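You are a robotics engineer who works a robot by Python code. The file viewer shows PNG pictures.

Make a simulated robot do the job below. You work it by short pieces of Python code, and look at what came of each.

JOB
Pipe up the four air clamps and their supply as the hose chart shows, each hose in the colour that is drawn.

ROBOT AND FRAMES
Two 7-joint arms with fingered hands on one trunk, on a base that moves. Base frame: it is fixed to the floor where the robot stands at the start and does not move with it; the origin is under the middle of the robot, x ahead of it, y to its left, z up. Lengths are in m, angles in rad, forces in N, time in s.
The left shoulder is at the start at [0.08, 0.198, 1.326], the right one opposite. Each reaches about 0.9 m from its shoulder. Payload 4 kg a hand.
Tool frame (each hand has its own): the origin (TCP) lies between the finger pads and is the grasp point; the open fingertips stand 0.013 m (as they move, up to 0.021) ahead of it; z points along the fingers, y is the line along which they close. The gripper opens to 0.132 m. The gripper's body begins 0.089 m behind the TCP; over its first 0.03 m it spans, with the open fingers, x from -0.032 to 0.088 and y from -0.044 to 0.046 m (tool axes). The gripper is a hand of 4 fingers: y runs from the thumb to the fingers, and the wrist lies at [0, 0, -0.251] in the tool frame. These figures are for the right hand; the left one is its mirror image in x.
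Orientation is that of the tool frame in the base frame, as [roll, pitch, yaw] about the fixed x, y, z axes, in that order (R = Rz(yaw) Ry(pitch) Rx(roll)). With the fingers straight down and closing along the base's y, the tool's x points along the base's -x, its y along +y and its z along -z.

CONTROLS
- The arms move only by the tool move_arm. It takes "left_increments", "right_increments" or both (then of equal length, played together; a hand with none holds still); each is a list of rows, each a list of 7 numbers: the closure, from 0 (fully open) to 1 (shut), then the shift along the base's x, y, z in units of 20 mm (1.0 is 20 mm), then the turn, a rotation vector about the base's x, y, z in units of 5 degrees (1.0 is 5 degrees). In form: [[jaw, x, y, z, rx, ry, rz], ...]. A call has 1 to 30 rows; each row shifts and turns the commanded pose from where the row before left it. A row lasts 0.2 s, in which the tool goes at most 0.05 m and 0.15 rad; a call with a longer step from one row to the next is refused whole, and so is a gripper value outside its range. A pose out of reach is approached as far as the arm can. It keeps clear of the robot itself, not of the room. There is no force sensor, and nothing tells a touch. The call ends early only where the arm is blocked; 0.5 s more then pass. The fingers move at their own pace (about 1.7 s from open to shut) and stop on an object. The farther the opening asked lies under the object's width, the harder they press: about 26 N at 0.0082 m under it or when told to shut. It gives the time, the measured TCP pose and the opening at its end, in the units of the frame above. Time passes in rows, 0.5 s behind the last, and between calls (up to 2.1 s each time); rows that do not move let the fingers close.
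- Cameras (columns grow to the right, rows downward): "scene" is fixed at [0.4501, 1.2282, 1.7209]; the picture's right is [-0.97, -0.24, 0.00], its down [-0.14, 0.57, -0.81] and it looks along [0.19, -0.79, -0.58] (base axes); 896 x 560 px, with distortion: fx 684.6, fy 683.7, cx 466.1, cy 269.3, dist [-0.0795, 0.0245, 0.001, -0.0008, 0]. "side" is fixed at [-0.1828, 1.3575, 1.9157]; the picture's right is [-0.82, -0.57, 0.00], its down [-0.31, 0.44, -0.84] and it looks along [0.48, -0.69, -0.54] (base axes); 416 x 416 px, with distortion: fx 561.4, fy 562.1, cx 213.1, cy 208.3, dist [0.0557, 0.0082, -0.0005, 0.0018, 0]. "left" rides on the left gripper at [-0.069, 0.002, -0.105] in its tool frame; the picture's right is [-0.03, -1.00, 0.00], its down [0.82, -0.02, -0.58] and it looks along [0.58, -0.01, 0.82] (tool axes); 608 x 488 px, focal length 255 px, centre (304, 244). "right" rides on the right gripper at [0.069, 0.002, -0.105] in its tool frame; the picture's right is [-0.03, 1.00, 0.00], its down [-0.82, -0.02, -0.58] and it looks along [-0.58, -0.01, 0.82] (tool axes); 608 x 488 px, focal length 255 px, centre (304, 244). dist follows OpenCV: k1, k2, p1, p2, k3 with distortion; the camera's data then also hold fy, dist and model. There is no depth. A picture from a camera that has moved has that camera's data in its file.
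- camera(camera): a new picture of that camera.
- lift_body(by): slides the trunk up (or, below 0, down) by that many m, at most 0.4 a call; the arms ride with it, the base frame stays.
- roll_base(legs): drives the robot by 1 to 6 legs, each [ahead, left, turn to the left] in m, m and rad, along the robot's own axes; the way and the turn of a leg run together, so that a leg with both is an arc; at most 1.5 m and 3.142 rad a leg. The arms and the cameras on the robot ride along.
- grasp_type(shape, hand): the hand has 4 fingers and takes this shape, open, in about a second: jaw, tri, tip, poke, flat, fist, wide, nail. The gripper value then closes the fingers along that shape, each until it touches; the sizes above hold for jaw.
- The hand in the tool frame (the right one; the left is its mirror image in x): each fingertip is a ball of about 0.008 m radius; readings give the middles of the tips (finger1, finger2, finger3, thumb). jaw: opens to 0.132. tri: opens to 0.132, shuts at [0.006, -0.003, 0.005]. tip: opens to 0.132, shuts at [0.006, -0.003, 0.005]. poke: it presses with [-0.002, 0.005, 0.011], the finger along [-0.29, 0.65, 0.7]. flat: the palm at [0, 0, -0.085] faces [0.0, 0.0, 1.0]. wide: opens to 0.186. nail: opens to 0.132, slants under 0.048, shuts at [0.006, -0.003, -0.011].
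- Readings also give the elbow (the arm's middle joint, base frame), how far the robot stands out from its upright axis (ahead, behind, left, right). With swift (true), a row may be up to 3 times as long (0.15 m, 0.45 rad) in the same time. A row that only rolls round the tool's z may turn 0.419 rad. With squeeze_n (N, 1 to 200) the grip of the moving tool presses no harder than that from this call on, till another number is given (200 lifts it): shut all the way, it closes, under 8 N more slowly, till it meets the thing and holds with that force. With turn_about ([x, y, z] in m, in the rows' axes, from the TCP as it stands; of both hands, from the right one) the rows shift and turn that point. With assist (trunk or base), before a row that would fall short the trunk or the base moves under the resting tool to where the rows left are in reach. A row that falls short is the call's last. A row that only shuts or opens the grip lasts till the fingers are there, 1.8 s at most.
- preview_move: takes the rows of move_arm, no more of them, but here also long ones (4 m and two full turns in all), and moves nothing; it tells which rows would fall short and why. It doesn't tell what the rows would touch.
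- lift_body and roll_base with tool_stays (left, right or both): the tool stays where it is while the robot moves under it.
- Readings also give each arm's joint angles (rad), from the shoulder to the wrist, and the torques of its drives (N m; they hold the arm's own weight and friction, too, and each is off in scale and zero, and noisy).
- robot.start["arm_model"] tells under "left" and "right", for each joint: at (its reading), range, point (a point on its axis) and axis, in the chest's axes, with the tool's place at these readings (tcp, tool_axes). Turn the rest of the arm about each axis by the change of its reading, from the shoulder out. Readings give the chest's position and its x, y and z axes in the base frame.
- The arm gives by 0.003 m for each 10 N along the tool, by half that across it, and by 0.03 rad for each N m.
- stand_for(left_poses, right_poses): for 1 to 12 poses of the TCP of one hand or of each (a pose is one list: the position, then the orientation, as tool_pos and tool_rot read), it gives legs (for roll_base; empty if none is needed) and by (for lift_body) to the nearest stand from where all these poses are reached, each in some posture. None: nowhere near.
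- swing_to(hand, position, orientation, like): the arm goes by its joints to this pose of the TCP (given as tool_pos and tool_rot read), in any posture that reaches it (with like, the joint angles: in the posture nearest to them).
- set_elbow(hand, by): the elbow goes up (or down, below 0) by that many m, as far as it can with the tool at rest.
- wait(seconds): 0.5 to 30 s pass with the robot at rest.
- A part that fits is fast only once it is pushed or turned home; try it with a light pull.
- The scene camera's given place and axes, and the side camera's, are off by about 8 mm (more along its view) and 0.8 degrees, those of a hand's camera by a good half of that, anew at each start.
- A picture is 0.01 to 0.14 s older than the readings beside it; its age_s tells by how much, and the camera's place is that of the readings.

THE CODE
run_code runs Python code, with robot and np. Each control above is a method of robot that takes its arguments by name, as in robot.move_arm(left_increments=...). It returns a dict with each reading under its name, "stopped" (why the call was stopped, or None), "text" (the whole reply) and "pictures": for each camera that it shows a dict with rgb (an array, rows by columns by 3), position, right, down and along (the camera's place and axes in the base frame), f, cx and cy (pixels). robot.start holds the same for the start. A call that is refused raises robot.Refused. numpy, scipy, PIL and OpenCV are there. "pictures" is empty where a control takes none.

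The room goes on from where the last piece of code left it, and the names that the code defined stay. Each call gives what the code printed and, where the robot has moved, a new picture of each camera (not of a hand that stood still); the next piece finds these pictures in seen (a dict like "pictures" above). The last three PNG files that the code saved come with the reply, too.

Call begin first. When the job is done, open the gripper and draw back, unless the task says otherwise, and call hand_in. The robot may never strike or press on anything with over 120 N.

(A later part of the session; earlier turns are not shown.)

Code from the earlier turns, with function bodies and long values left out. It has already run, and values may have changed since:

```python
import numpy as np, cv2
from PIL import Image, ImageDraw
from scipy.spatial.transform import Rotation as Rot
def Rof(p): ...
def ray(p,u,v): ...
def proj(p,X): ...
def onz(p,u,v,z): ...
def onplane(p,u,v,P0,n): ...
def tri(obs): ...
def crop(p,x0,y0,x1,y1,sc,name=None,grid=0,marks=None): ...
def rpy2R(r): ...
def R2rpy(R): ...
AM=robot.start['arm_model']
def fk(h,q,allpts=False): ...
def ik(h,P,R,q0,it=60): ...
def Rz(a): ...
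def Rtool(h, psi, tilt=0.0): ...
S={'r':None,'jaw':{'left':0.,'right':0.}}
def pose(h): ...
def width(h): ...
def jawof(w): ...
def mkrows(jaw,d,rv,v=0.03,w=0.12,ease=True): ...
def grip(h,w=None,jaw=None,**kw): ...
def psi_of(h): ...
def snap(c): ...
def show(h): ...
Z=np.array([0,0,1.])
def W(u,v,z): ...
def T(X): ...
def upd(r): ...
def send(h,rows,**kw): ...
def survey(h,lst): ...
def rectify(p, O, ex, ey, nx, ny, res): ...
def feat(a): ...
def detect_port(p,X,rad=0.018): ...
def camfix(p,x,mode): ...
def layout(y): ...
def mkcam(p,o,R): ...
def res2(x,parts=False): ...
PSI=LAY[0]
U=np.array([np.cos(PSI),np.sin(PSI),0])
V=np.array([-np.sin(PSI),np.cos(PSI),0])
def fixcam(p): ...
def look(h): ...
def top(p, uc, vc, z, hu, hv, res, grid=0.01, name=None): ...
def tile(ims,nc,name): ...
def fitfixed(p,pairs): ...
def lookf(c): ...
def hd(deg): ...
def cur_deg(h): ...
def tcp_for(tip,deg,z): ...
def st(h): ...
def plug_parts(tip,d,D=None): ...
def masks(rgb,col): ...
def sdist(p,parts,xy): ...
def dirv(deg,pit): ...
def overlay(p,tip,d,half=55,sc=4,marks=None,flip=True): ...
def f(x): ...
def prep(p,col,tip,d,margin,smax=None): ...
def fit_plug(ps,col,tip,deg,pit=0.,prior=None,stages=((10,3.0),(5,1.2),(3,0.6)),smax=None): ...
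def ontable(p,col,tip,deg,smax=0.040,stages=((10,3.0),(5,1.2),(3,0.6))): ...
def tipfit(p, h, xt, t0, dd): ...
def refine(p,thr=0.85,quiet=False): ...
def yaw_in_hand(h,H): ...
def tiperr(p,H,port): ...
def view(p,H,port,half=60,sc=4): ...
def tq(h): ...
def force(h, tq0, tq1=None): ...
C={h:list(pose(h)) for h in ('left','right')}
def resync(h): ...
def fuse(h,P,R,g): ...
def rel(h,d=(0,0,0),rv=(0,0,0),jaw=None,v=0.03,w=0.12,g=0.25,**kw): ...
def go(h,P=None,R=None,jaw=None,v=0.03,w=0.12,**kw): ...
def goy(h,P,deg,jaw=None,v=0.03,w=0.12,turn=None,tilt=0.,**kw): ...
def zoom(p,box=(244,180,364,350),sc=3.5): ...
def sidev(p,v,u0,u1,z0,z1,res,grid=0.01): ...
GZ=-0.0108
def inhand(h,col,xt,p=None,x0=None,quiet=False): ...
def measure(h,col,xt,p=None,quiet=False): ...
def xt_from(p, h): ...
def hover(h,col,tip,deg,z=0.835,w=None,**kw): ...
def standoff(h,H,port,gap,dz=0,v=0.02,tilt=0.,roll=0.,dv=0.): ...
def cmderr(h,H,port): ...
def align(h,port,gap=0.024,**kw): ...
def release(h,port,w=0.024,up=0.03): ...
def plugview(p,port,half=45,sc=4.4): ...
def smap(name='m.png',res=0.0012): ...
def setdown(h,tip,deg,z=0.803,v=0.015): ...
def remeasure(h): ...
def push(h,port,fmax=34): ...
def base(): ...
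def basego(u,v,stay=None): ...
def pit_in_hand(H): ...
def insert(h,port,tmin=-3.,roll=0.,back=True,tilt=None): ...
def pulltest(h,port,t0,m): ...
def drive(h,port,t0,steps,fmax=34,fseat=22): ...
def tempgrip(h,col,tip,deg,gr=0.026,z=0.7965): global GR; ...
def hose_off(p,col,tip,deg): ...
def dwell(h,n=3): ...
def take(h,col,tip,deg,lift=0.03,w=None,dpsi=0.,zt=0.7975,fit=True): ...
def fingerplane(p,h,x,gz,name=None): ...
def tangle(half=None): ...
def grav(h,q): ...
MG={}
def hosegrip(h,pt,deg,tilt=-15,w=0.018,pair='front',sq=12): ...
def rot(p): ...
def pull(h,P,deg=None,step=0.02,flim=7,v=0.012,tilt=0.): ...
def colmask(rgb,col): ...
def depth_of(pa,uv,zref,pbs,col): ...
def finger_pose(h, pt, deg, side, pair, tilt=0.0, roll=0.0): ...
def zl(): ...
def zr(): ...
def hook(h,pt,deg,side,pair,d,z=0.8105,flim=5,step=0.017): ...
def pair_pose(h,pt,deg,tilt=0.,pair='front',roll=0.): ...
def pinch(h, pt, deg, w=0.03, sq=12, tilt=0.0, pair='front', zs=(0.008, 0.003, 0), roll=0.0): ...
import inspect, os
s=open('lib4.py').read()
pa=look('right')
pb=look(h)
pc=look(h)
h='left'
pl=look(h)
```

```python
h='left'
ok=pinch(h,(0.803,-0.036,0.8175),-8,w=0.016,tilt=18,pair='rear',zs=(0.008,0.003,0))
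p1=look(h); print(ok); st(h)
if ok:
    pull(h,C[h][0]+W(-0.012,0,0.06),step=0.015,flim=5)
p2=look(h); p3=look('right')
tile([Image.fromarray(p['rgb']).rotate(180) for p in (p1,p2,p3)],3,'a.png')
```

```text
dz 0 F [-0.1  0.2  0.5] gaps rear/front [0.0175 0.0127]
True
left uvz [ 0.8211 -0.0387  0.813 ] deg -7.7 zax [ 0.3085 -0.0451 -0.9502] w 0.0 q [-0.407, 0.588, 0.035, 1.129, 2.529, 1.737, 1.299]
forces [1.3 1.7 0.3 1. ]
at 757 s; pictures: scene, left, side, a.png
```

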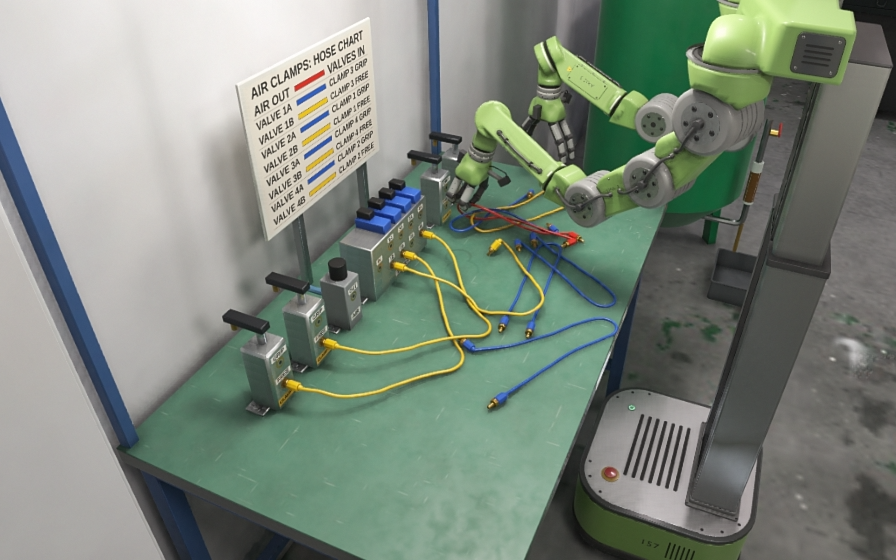

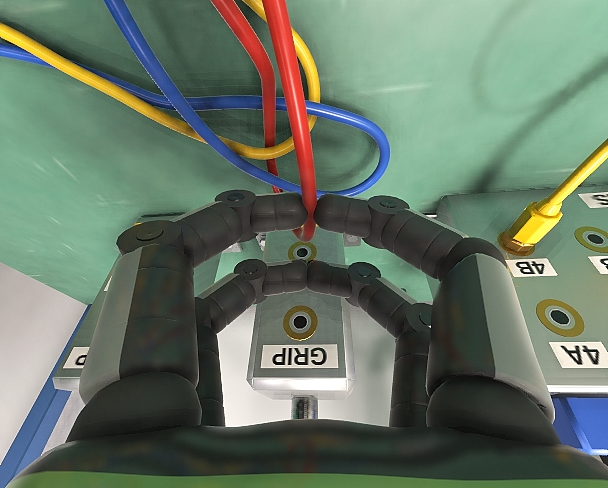

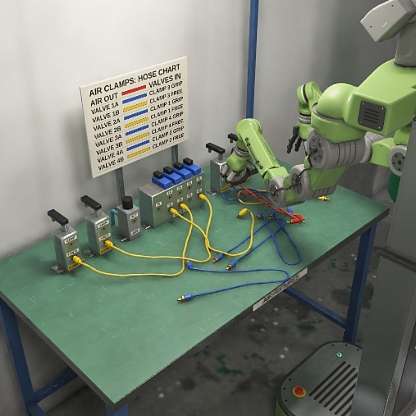

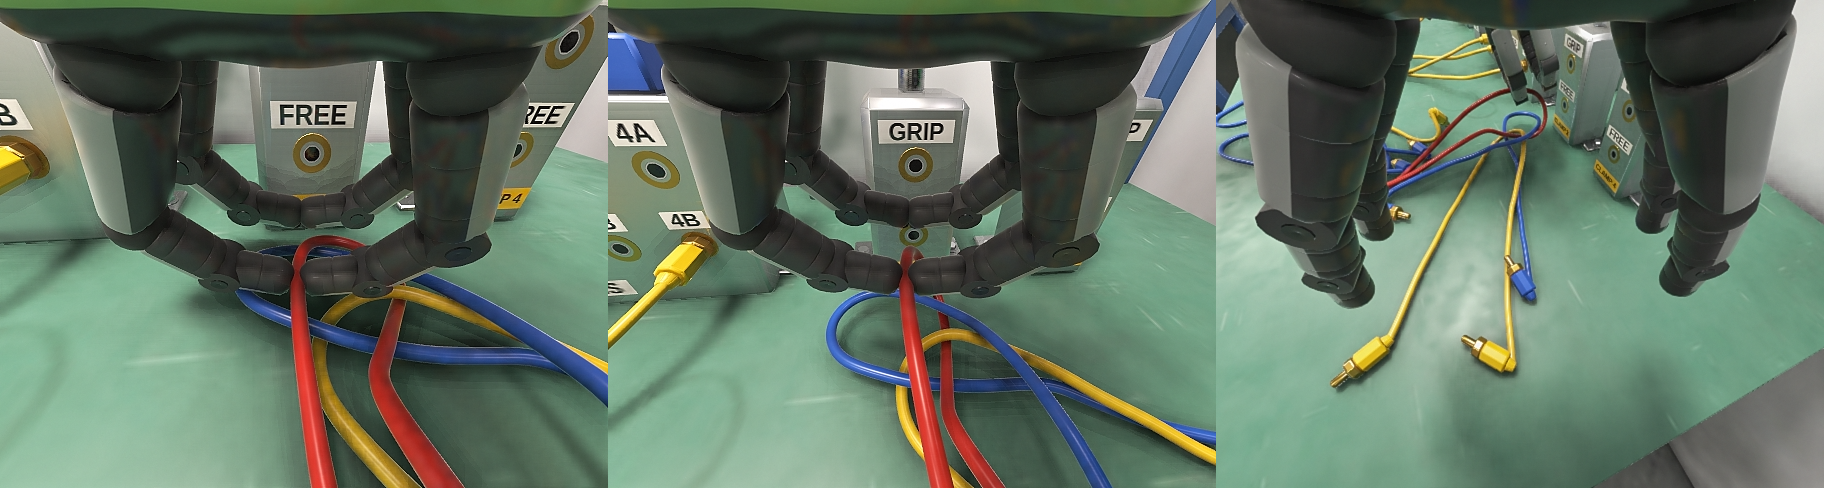

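```python
goy('right',W(0.70,-0.31,0.92),75,tilt=22)
h='left'
ims=[]
for k in range(2):
    ok=pull(h,C[h][0]+W(-0.008,0,0.05),step=0.017,flim=5); st(h)
    ims+=[Image.fromarray(look(c)['rgb']).rotate(180) for c in ('left','right')]
    if not ok: break
tile(ims,2,'a.png')
```

```text
forces [2.  1.3]
left uvz [ 0.803  -0.0401  0.9228] deg -7.7 zax [ 0.3085 -0.0451 -0.9502] w 0.0 q [-0.422, 0.513, 0.253, 1.309, 2.278, 2.204, 1.042]
forces [0.4 2. ]
left uvz [ 0.7943 -0.0415  0.9727] deg -7.7 zax [ 0.3085 -0.0451 -0.9502] w 0.0 q [-0.428, 0.506, 0.374, 1.318, 2.128, 2.421, 0.89]
at 764 s; pictures: scene, right, left, side, a.png
```

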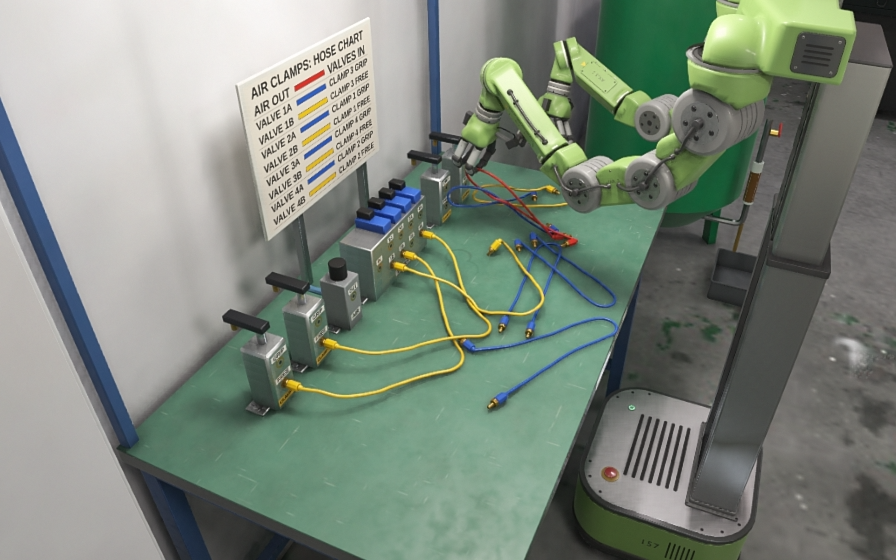

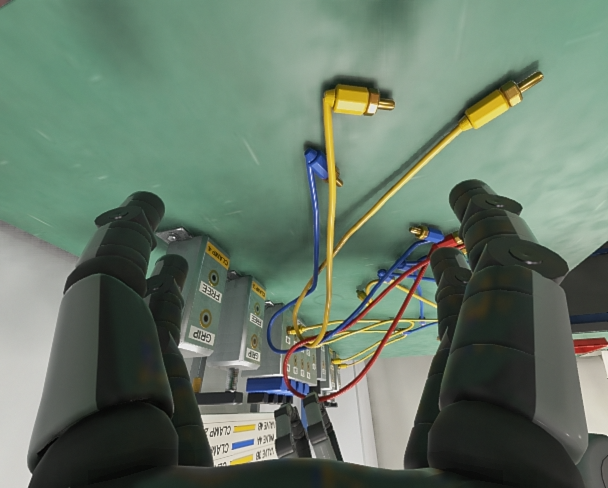

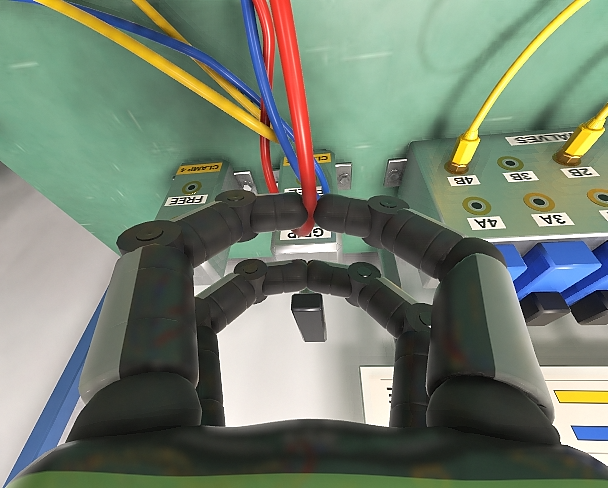

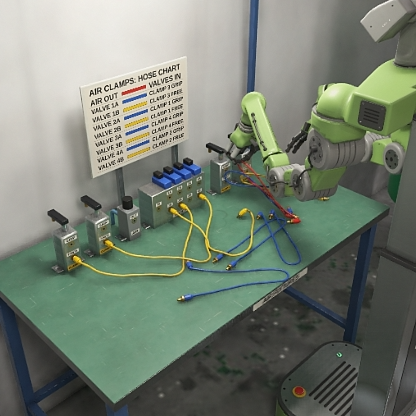

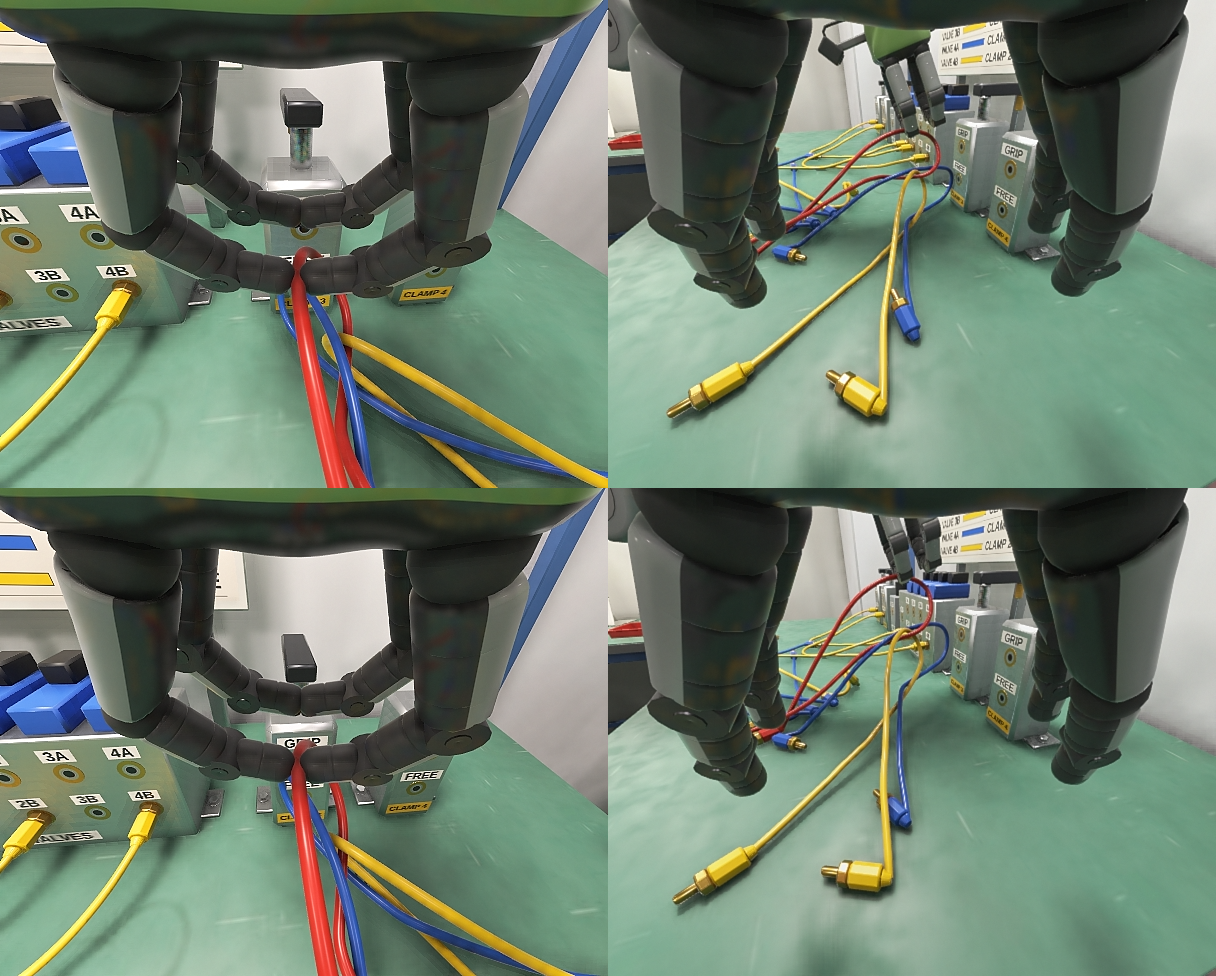

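```python
h='left'
ims=[]
for P,tl in (((0.76,-0.045,1.01),32),((0.72,-0.05,1.05),45),((0.69,-0.05,1.09),55)):
    t0=tq(h)-grav(h,S['r'][h+'_joint angles'])@MG[h]
    goy(h,W(*P),-8,tilt=tl,v=0.012,w=0.06); st(h)
    print(force(h,t0,tq(h)-grav(h,S['r'][h+'_joint angles'])@MG[h]).round(1))
    ims+=[Image.fromarray(look('right')['rgb']).rotate(180)]
    if S['short']: break
ims.append(crop(lookf('scene'),400,100,640,290,2.55))
tile(ims,2,'a.png')
```

```text
left uvz [ 0.759  -0.0453  1.0109] deg -8.5 zax [ 0.5208 -0.0744 -0.8504] w 0.0 q [-0.51, 0.278, 0.464, 1.642, 2.07, 2.351, 0.946]
[ 1.3 -0.1 -0.3]
left uvz [ 0.7217 -0.0512  1.0493] deg -8.3 zax [ 0.7036 -0.0929 -0.7045] w 0.0 q [-0.627, 0.105, 0.485, 1.92, 2.014, 2.208, 1.068]
[ 4. -2.  0.]
left uvz [ 0.6895 -0.049   1.0908] deg -7.9 zax [ 0.8122 -0.1152 -0.5719] w 0.0 q [-0.723, 0.0, 0.503, 2.1, 1.951, 2.112, 1.134]
[-0.  -0.2  0.4]
at 769 s; pictures: scene, left, side, a.png
```

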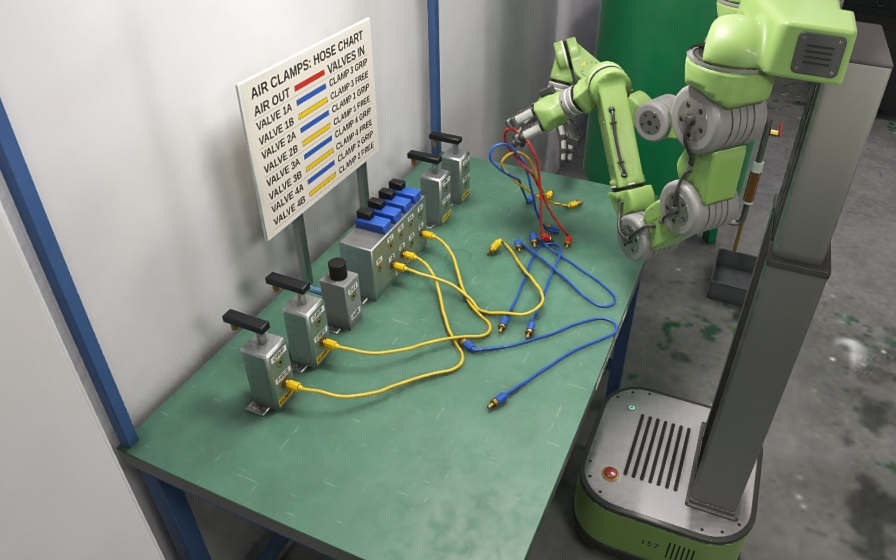

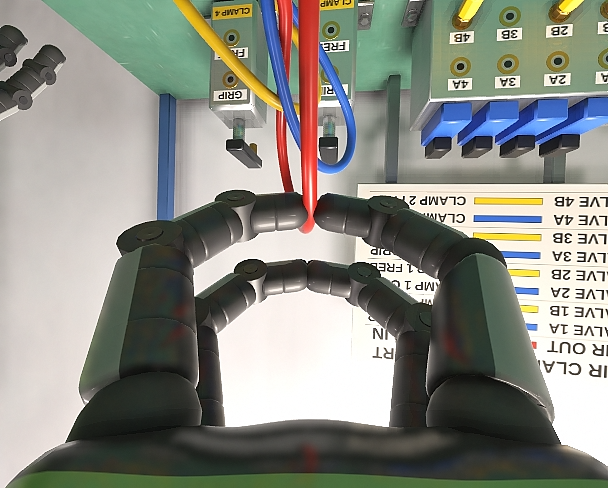

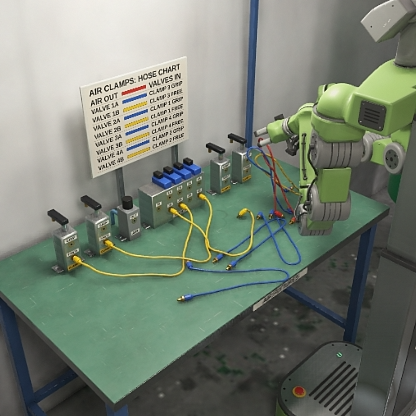

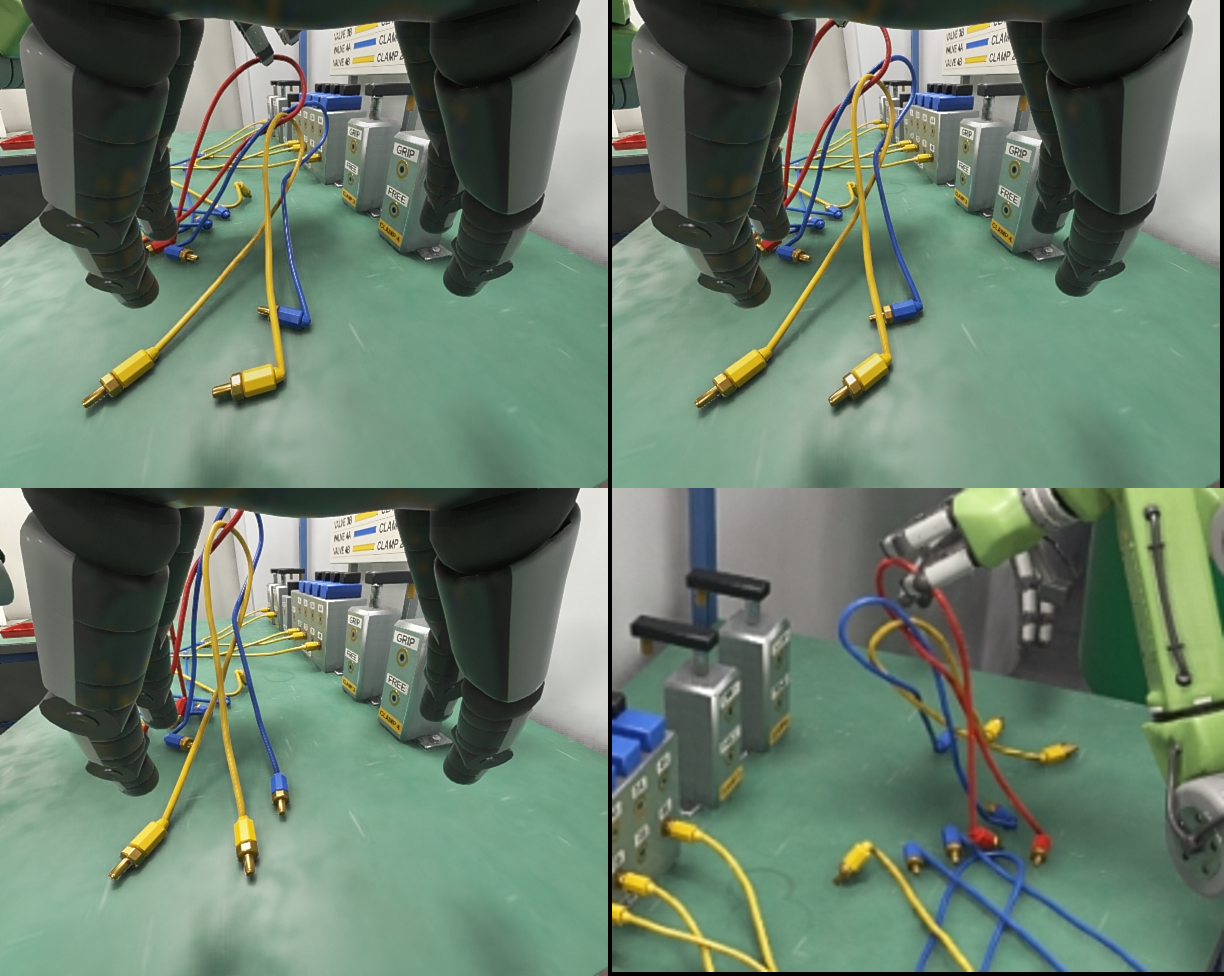

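```python
print('elbows',T(np.array(S['r']['left_elbow'])),T(np.array(S['r']['right_elbow'])))
h='right'
views=[]
for P,dg,tl in (((0.70,-0.29,1.0),88,38),((0.62,-0.29,1.0),70,38),((0.78,-0.29,1.0),112,38)):
    goy(h,W(*P),dg,tilt=tl); st(h)
    if S['short']: break
    views.append(look(h))
tile([Image.fromarray(p['rgb']).rotate(180) for p in views],3,'a.png')
```

```text
elbows [0.3389 0.1035 0.9896] [ 0.4021 -0.2821  1.08  ]
right uvz [ 0.7001 -0.2906  0.9985] deg 88.2 zax [ 0.0174  0.6137 -0.7894] w 0.132 q [0.487, 0.096, 1.412, 0.346, 2.505, 2.882, -1.497]
right uvz [ 0.6214 -0.288   0.9998] deg 70.0 zax [ 0.2164  0.5812 -0.7844] w 0.132 q [0.623, -0.529, 1.642, 0.888, 2.585, 2.871, -1.227]
right uvz [ 0.7794 -0.2887  0.9989] deg 112.0 zax [-0.2312  0.5704 -0.7881] w 0.132 q [0.365, 0.96, 0.571, 0.091, 2.449, 2.787, -1.826]
at 775 s; pictures: scene, right, side, a.png
```

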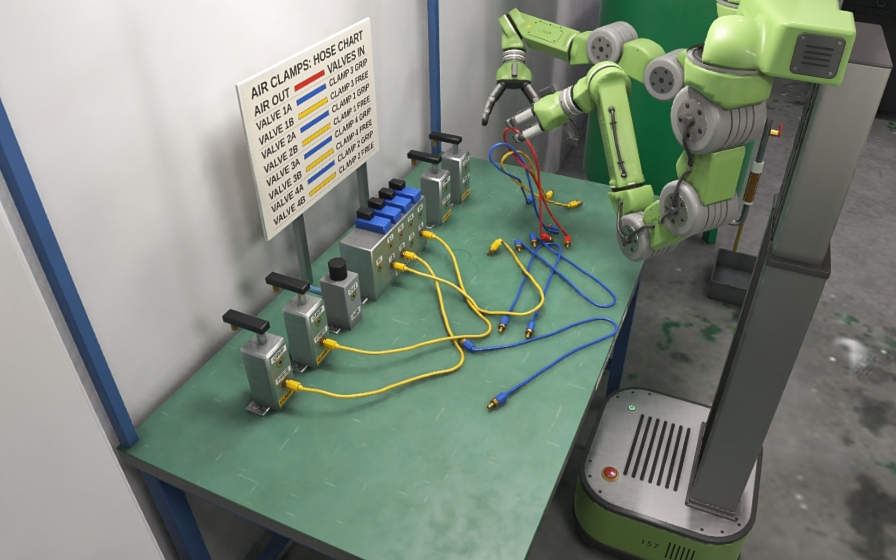

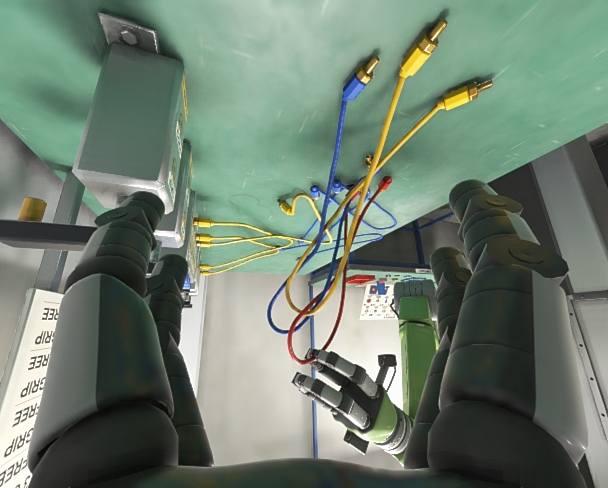

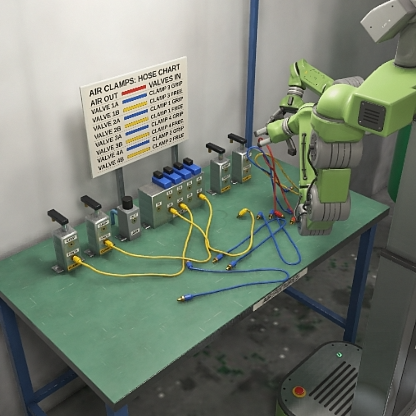

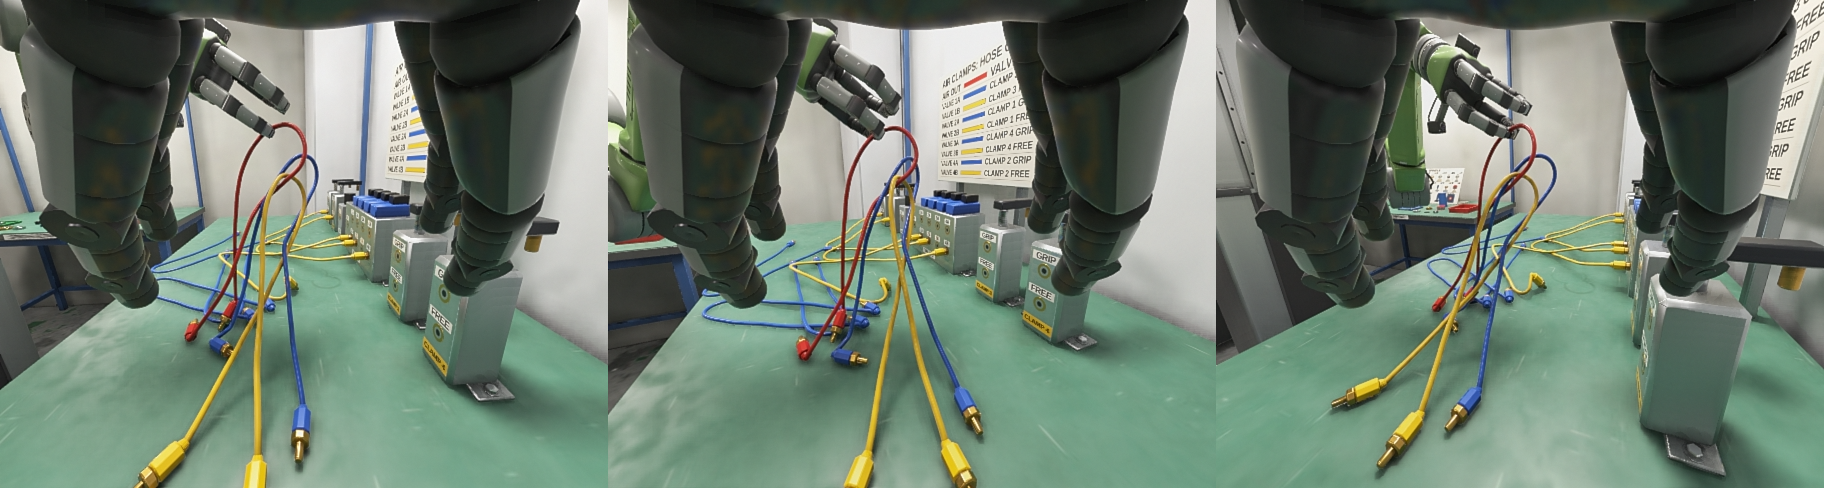

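```python
goy('right',W(0.70,-0.30,0.99),88,tilt=30)
views.append(look('right'))
vs_=views+[lookf('scene')]
def carve(vs,col,box,res=0.002,miss=0,dil=3):
    g=np.stack(np.meshgrid(*[np.arange(a,b,res) for a,b in box],indexing='ij'),-1).reshape(-1,3)
    X=g[:,0:1]*U+g[:,1:2]*V+g[:,2:3]*Z+W(0,0,0)
    cnt=np.zeros(len(X),int); idx=np.arange(len(X))
    for p in vs:
        m=cv2.dilate(colmask(p['rgb'],col).astype('u1'),np.ones((dil,dil),'u1'))
        c=(X[idx]-p['position'])@Rof(p)
        if p.get('dist',None) is not None: q=proj(p,X[idx]).round().astype(int)
        else: q=np.c_[c[:,0]/c[:,2]*p['f']+p['cx'],c[:,1]/c[:,2]*p['f']+p['cy']].round().astype(int)
        ins=(q[:,0]>=0)&(q[:,1]>=0)&(q[:,0]<m.shape[1])&(q[:,1]<m.shape[0])&(c[:,2]>0)
        hit=np.zeros(len(idx),bool); hit[ins]=m[q[ins,1],q[ins,0]]>0
        cnt[idx]+=~hit; idx=idx[cnt[idx]<=miss]
    return g[idx]
box=((0.52,0.80),(-0.30,0.02),(0.80,1.10))
PT={c:carve(vs_,c,box,0.002,miss=0 if c!='blue' else 1) for c in ('red','blue','yellow')}
import matplotlib; matplotlib.use('Agg'); import matplotlib.pyplot as plt
fig,ax=plt.subplots(1,3,figsize=(19,7))
for c,g in PT.items():
    cc={'yellow':'goldenrod'}.get(c,c)
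    ax[0].plot(g[:,1],g[:,0],'.',c=cc,ms=2); ax[1].plot(g[:,1],g[:,2],'.',c=cc,ms=2); ax[2].plot(g[:,0],g[:,2],'.',c=cc,ms=2)
ax[0].invert_xaxis(); ax[1].invert_xaxis()
for a in ax: a.set_aspect('equal'); a.grid()
plt.tight_layout(); plt.savefig('a.png',dpi=90); plt.close()
crop(views[0],240,110,400,400,3.5).rotate(180).save('b.png')
```

```text
Traceback (most recent call last):
  File "code93", line 19, in <module>
    import matplotlib; matplotlib.use('Agg'); import matplotlib.pyplot as plt
    ^^^^^^^^^^^^^^^^^
ModuleNotFoundError: No module named 'matplotlib'
at 776 s; pictures: scene, right, side
```

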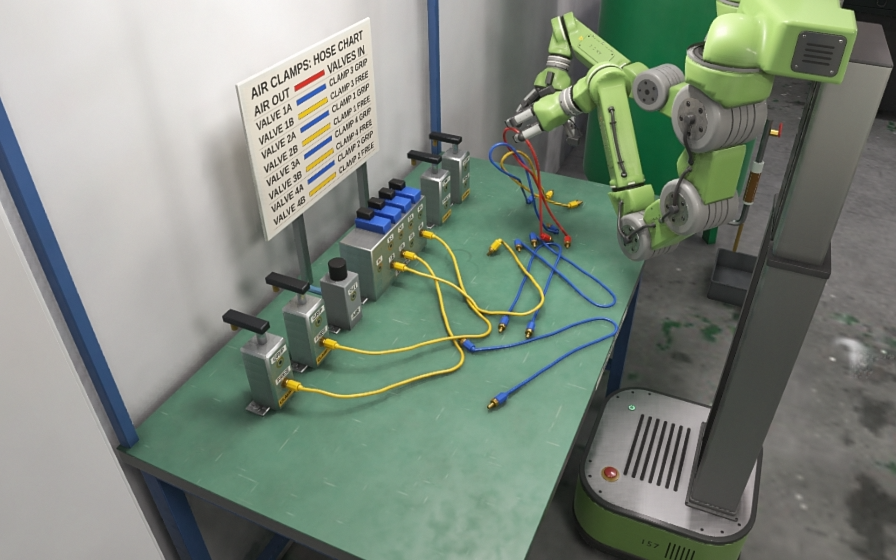

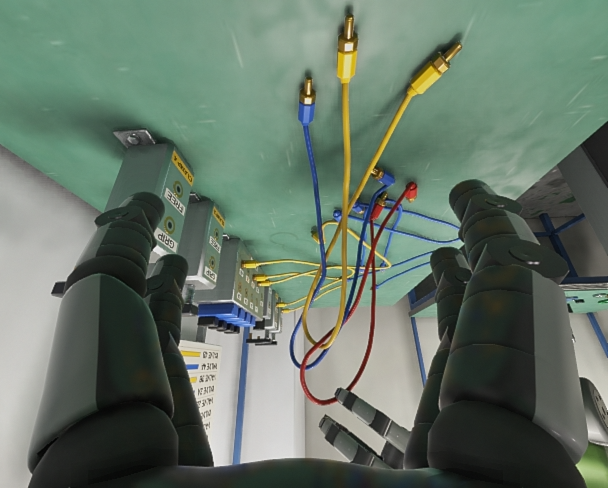

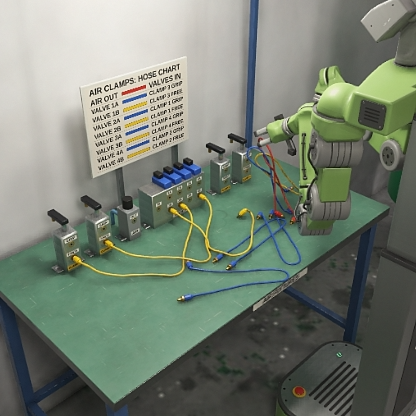

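```python
def plot3(PT,box,name='a.png',sc=1900):
    ims=[]
    for (i,j,fl,k,ks) in ((1,0,True,2,1),(1,2,True,0,-1),(0,2,False,1,-1)):
        w=int((box[i][1]-box[i][0])*sc); hh=int((box[j][1]-box[j][0])*sc)
        im=Image.new('RGB',(w,hh),(245,245,245)); d=ImageDraw.Draw(im)
        fx=lambda a:(box[i][1]-a)*sc if fl else (a-box[i][0])*sc
        fy=lambda a:(box[j][1]-a)*sc
        for a in np.arange(np.ceil(box[i][0]/0.04),box[i][1]/0.04)*0.04: d.line([(fx(a),0),(fx(a),hh)],fill=(200,200,200)); d.text((fx(a)+2,2),'uvz'[i]+'%.0f'%(a*1000),fill=(0,0,0))
        for a in np.arange(np.ceil(box[j][0]/0.04),box[j][1]/0.04)*0.04: d.line([(0,fy(a)),(w,fy(a))],fill=(200,200,200)); d.text((2,fy(a)+2),'uvz'[j]+'%.0f'%(a*1000),fill=(0,0,0))
        al=[(ks*x[k],x,{'yellow':(210,160,0),'red':(220,0,0),'blue':(0,60,230)}[c]) for c,g in PT.items() for x in g]
        al.sort(key=lambda t:t[0])
        for _,x,cc in al: d.ellipse([fx(x[i])-2,fy(x[j])-2,fx(x[i])+2,fy(x[j])+2],fill=cc)
        ims.append(im)
    Wd=sum(i.size[0]+10 for i in ims); Hh=max(i.size[1] for i in ims); o=Image.new('RGB',(Wd,Hh)); x=0
    for i in ims: o.paste(i,(x,0)); x+=i.size[0]+10
    o.save(name)
PT={c:carve(vs_,c,box,0.002,miss=1,dil=2) for c in ('red','blue','yellow')}
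print({c:len(g) for c,g in PT.items()})
plot3(PT,box)
tile([crop(p,230,130,410,410,3.4).rotate(180) for p in views[:3]],3,'b.png')
```

```text
{'red': 7514, 'blue': 13241, 'yellow': 10704}
at 776 s; pictures: a.png, b.png
```

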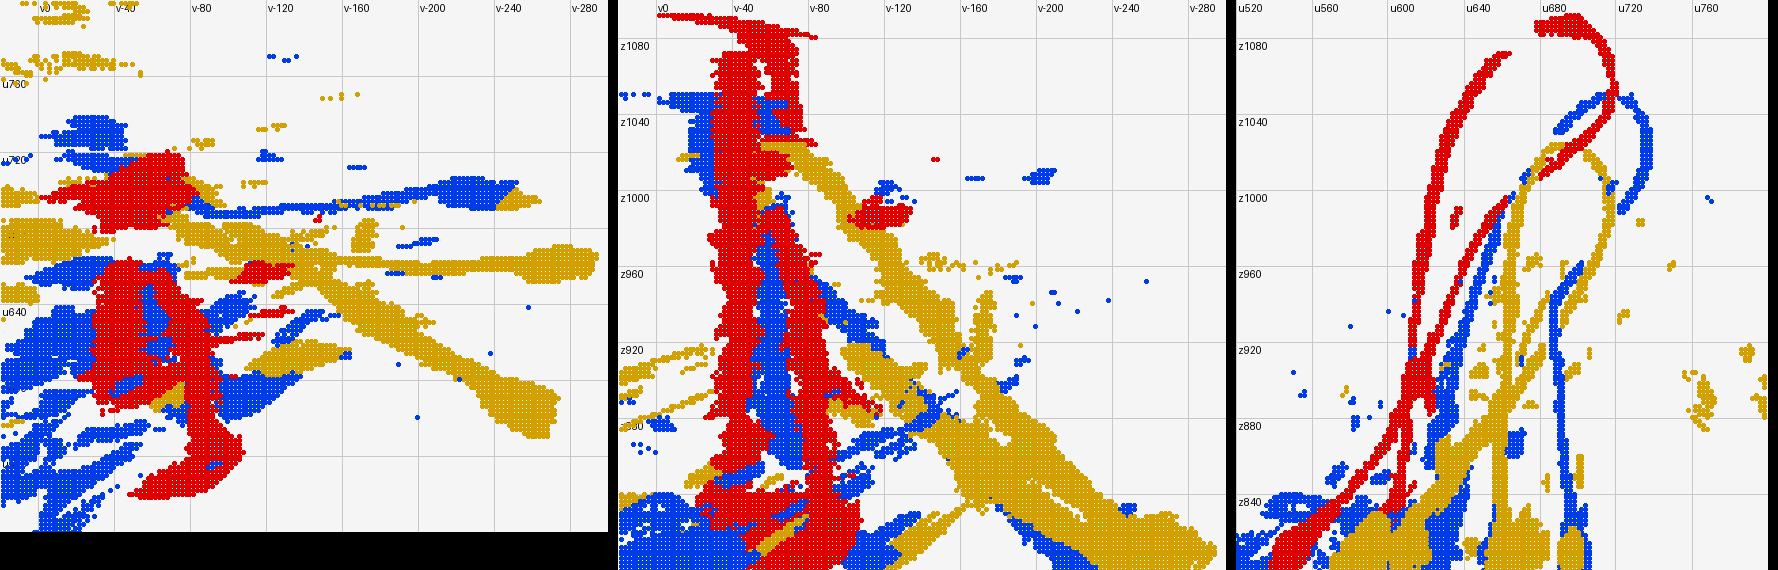

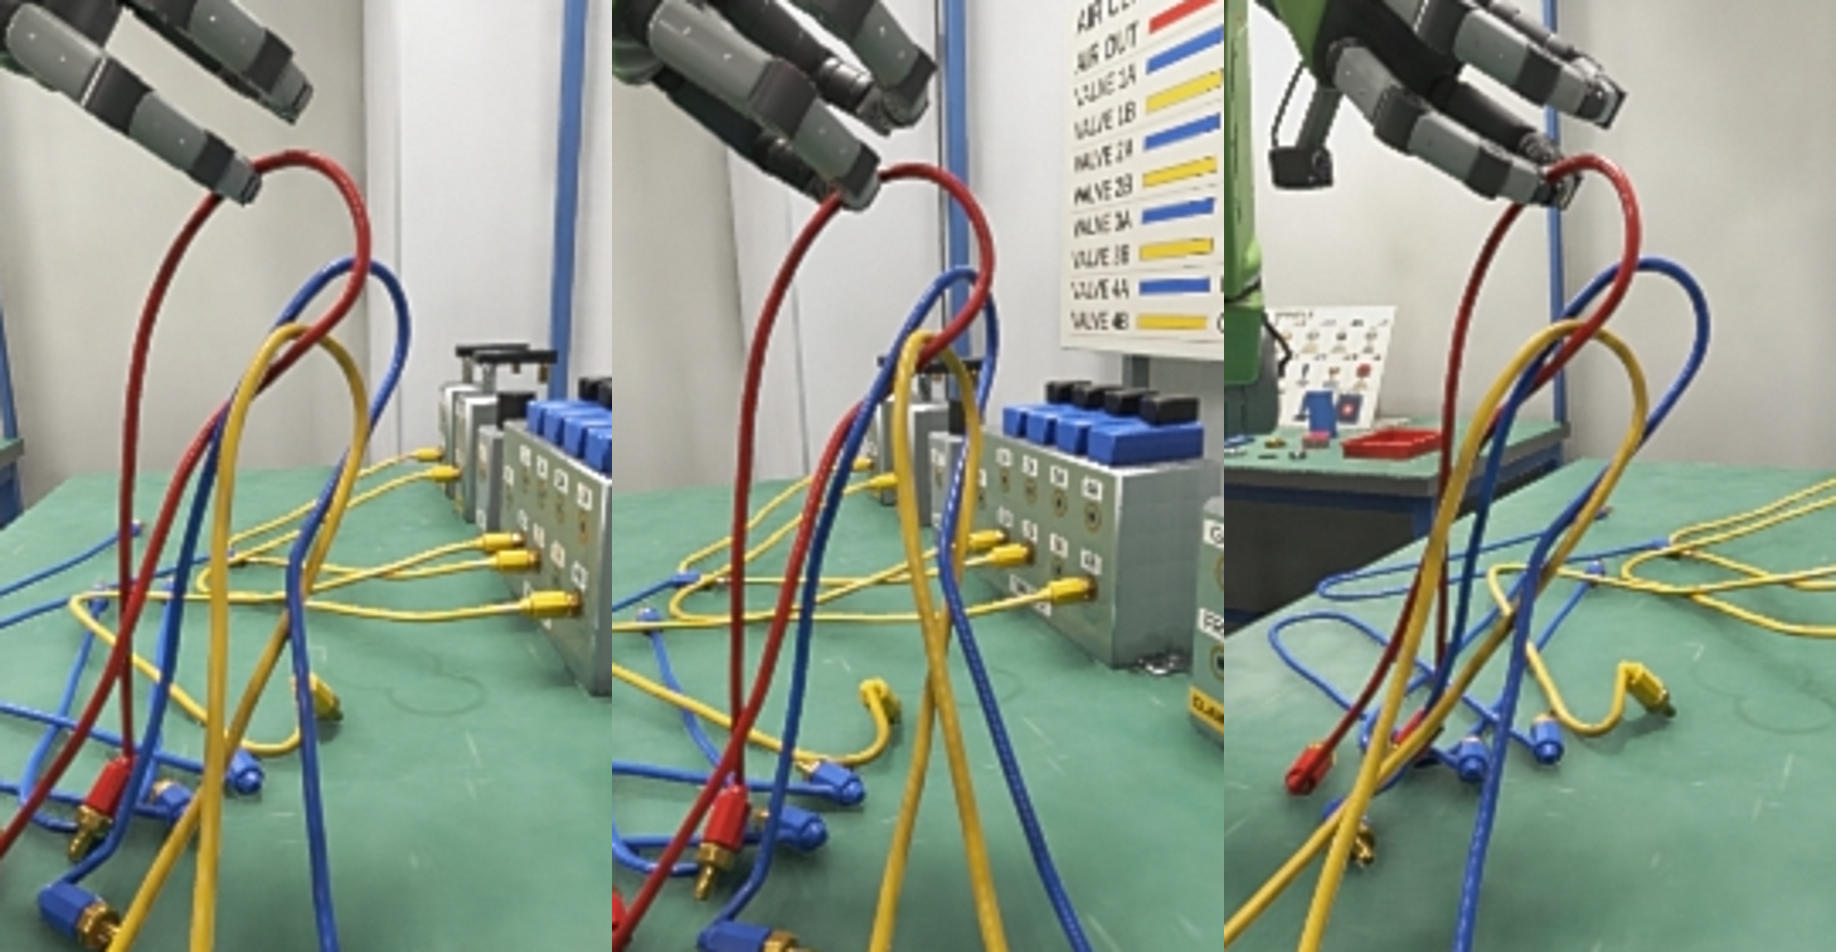

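```python
g=carve(views,'yellow',((0.64,0.70),(-0.22,-0.04),(0.88,1.03)),0.001,miss=0,dil=1)
for z in np.arange(0.90,1.025,0.01):
    k=(abs(g[:,2]-z)<0.003)&(g[:,0]<0.68)&(g[:,1]<-0.06-(1.02-z)*0.6)
    if k.any(): print('%.2f'%z,g[k].mean(0).round(4),g[k].std(0).round(4),k.sum())
print(AM['right']['range'])
def prev(h,P,R):
    p,r=C[h]; rows=mkrows(S['jaw'][h],P-p,Rot.from_matrix(R@r.T).as_rotvec(),0.04,0.12)
    return robot.preview_move(**{h+'_increments':[[float(a) for a in x] for x in rows]})['text']
for tl in (56,45):
    print(prev('right',W(0.664,-0.135,0.95),Rtool('right',PSI+np.radians(85),np.radians(tl))))
```

```text
0.90 [ 0.6625 -0.1676  0.9001] [0.0023 0.0065 0.0014] 141
0.91 [ 0.6628 -0.1599  0.91  ] [0.0014 0.0042 0.0014] 173
0.92 [ 0.6637 -0.1528  0.92  ] [0.0007 0.0033 0.0013] 108
0.93 [ 0.6646 -0.1482  0.9301] [0.0009 0.0046 0.0014] 207
0.94 [ 0.665  -0.1408  0.9398] [0.0009 0.0067 0.0014] 235
0.95 [ 0.6641 -0.1318  0.95  ] [0.0009 0.0038 0.0014] 167
0.96 [ 0.6653 -0.1242  0.9601] [0.0007 0.0034 0.0014] 104
0.97 [ 0.666  -0.1194  0.9699] [0.0007 0.0042 0.0015] 104
0.98 [ 0.667  -0.1081  0.9803] [0.0008 0.0037 0.0013] 126
0.99 [ 0.6692 -0.1029  0.9899] [0.0008 0.0036 0.0015] 114
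1.00 [ 0.6722 -0.0954  0.9991] [0.001  0.0025 0.0016] 73
1.01 [ 0.6769 -0.0851  1.0096] [0.0013 0.0031 0.0015] 86
[[-1.8675, 1.8675], [-1.15192, 2.16421], [-0.45379, 1.65806], [0.03491, 2.56563], [-2.86234, 2.86234], [-2.86234, 2.86234], [-3.00197, 3.00197]]
right hand would fall short: row 5, 6 (row 5: joint 5, 6 at its end (1 is at the shoulder); short by 0.016 m and 0.052 rad; another posture of the arm reaches the last pose; with assist the robot looks for a place from which the rows are in reach)
right fingertips at the last pose, as now bent (base frame): [[0.554, -0.244, 0.933], [0.559, -0.225, 0.962], [0.702, -0.264, 0.962], [0.696, -0.284, 0.932]]
every row is in reach
right fingertips at the last pose, as now bent (base frame): [[0.553, -0.247, 0.934], [0.56, -0.223, 0.959], [0.702, -0.262, 0.959], [0.695, -0.287, 0.933]]
at 776 s; pictures: scene, side
```

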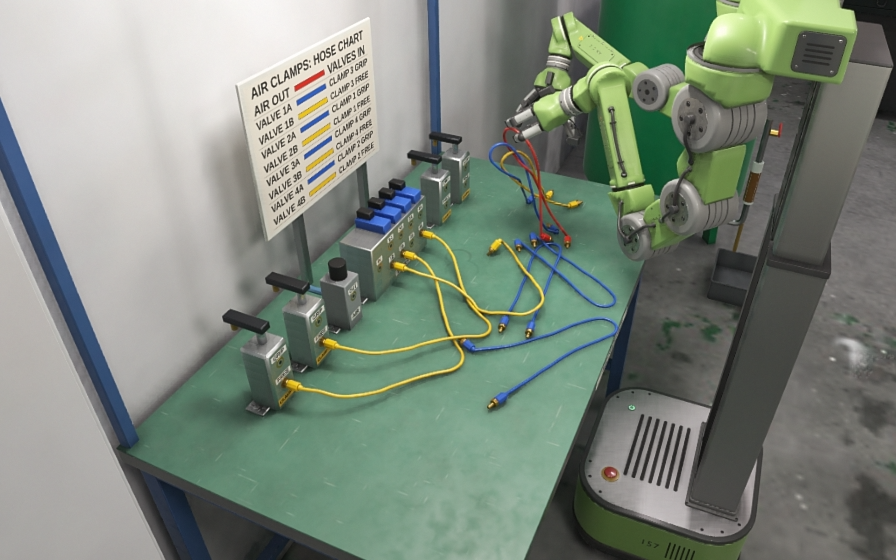

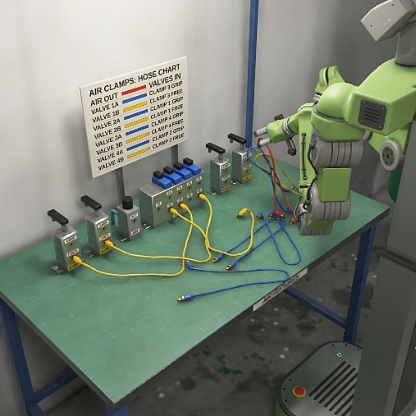

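```python
h='right'
R=Rtool(h,PSI+np.radians(86),np.radians(45)); pt=W(0.6652,-0.127,0.957); P=pt-R@np.array([0,0,GZ])
go(h,P-R[:,2]*0.06,R,jaw=jawof(0.026)); st(h); pa=look(h)
go(h,P,R,v=0.012); pb=look(h); st(h)
tile([Image.fromarray(p['rgb']).rotate(180) for p in (pa,pb)],2,'a.png')
```

```text
right uvz [ 0.6624 -0.1632  0.9934] deg 86.3 zax [ 0.0455  0.7082 -0.7046] w 0.0255 q [0.312, -0.29, 1.344, 0.942, 2.819, 2.756, -1.044]
right uvz [ 0.6665 -0.1192  0.9484] deg 86.2 zax [ 0.0481  0.7045 -0.7081] w 0.0254 q [0.206, -0.15, 0.927, 1.319, 2.862, 2.724, -0.864]
at 780 s; pictures: scene, right, side, a.png
```

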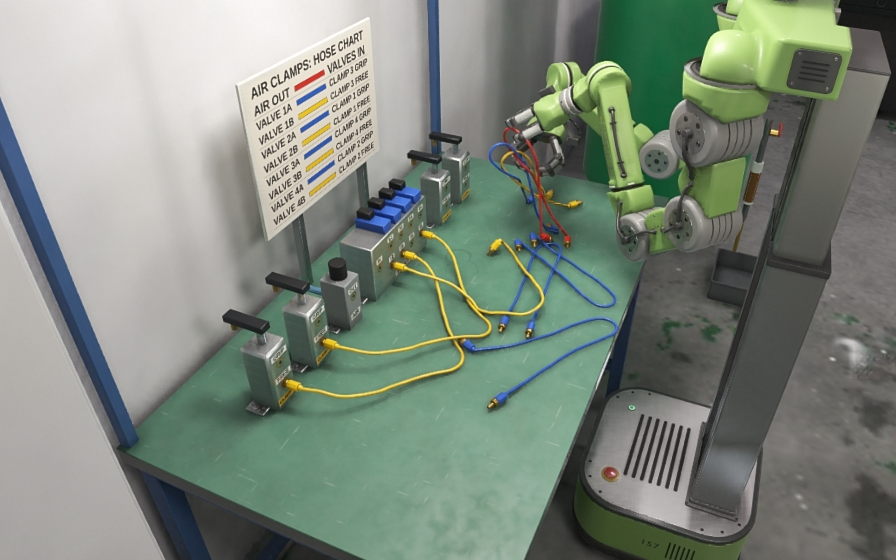

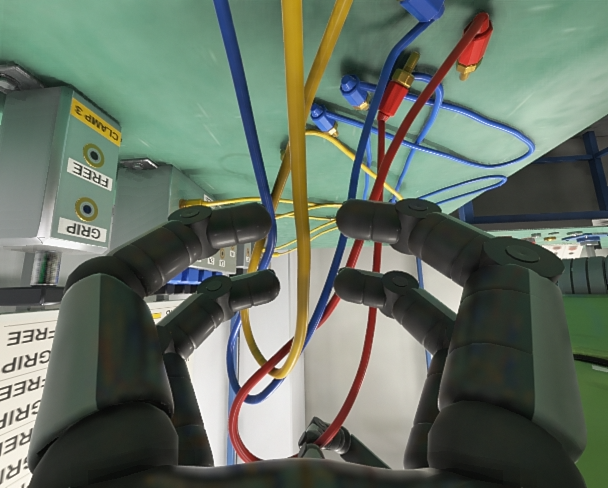

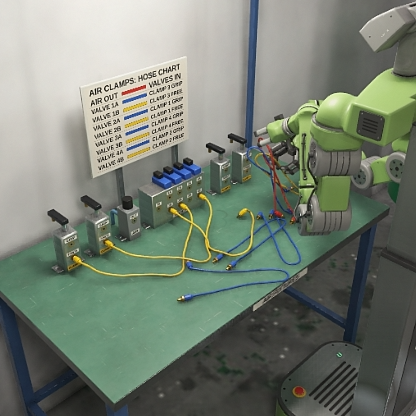

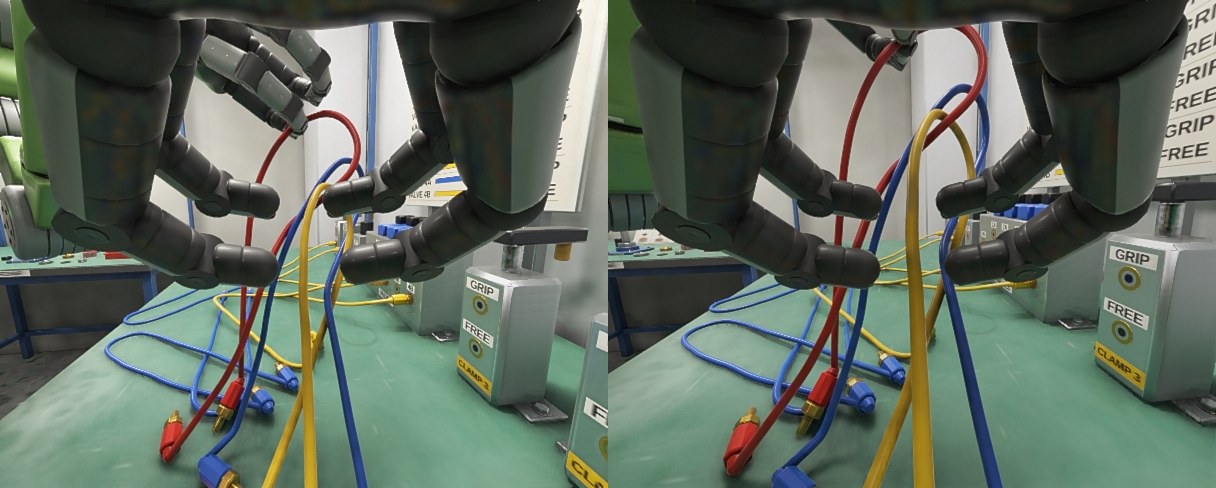

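```python
h='right'
grip(h,jaw=1.0,squeeze_n=12); dwell(h,3); y=np.array(S['r'][h+'_fingertips'])[:,1]; print('gaps',y[0]-y[3],y[1]-y[2])
ims=[rot(look(h))]
goy(h,W(0.66,-0.128,0.915),86,tilt=35,v=0.008,w=0.04); st(h); ims.append(rot(look(h)))
goy(h,W(0.65,-0.135,0.885),86,tilt=25,v=0.008,w=0.04); st(h); ims.append(rot(look(h)))
ok=pull('left',C['left'][0]+W(0.01,0.01,0.05),step=0.017,flim=5); st('left'); ims.append(rot(look(h)))
ims+=[rot(look('left')),crop(lookf('scene'),400,80,640,272,2.53)]
tile(ims,3,'a.png')
```

```text
gaps 0.0165 0.0172
right uvz [ 0.6581 -0.1281  0.9157] deg 86.2 zax [ 0.0417  0.5689 -0.8214] w 0.0 q [0.145, -0.211, 0.977, 1.314, 2.669, 2.709, -0.902]
right uvz [ 0.65   -0.135   0.8854] deg 86.0 zax [ 0.0292  0.4249 -0.9048] w 0.0 q [0.07, -0.271, 1.002, 1.323, 2.508, 2.665, -0.894]
forces [1.2 0.3 0.4]
left uvz [ 0.7011 -0.0389  1.1397] deg -7.9 zax [ 0.8111 -0.1151 -0.5735] w 0.0 q [-0.675, -0.073, 0.894, 1.861, 1.923, 2.21, 1.021]
at 791 s; pictures: scene, right, left, side, a.png
```

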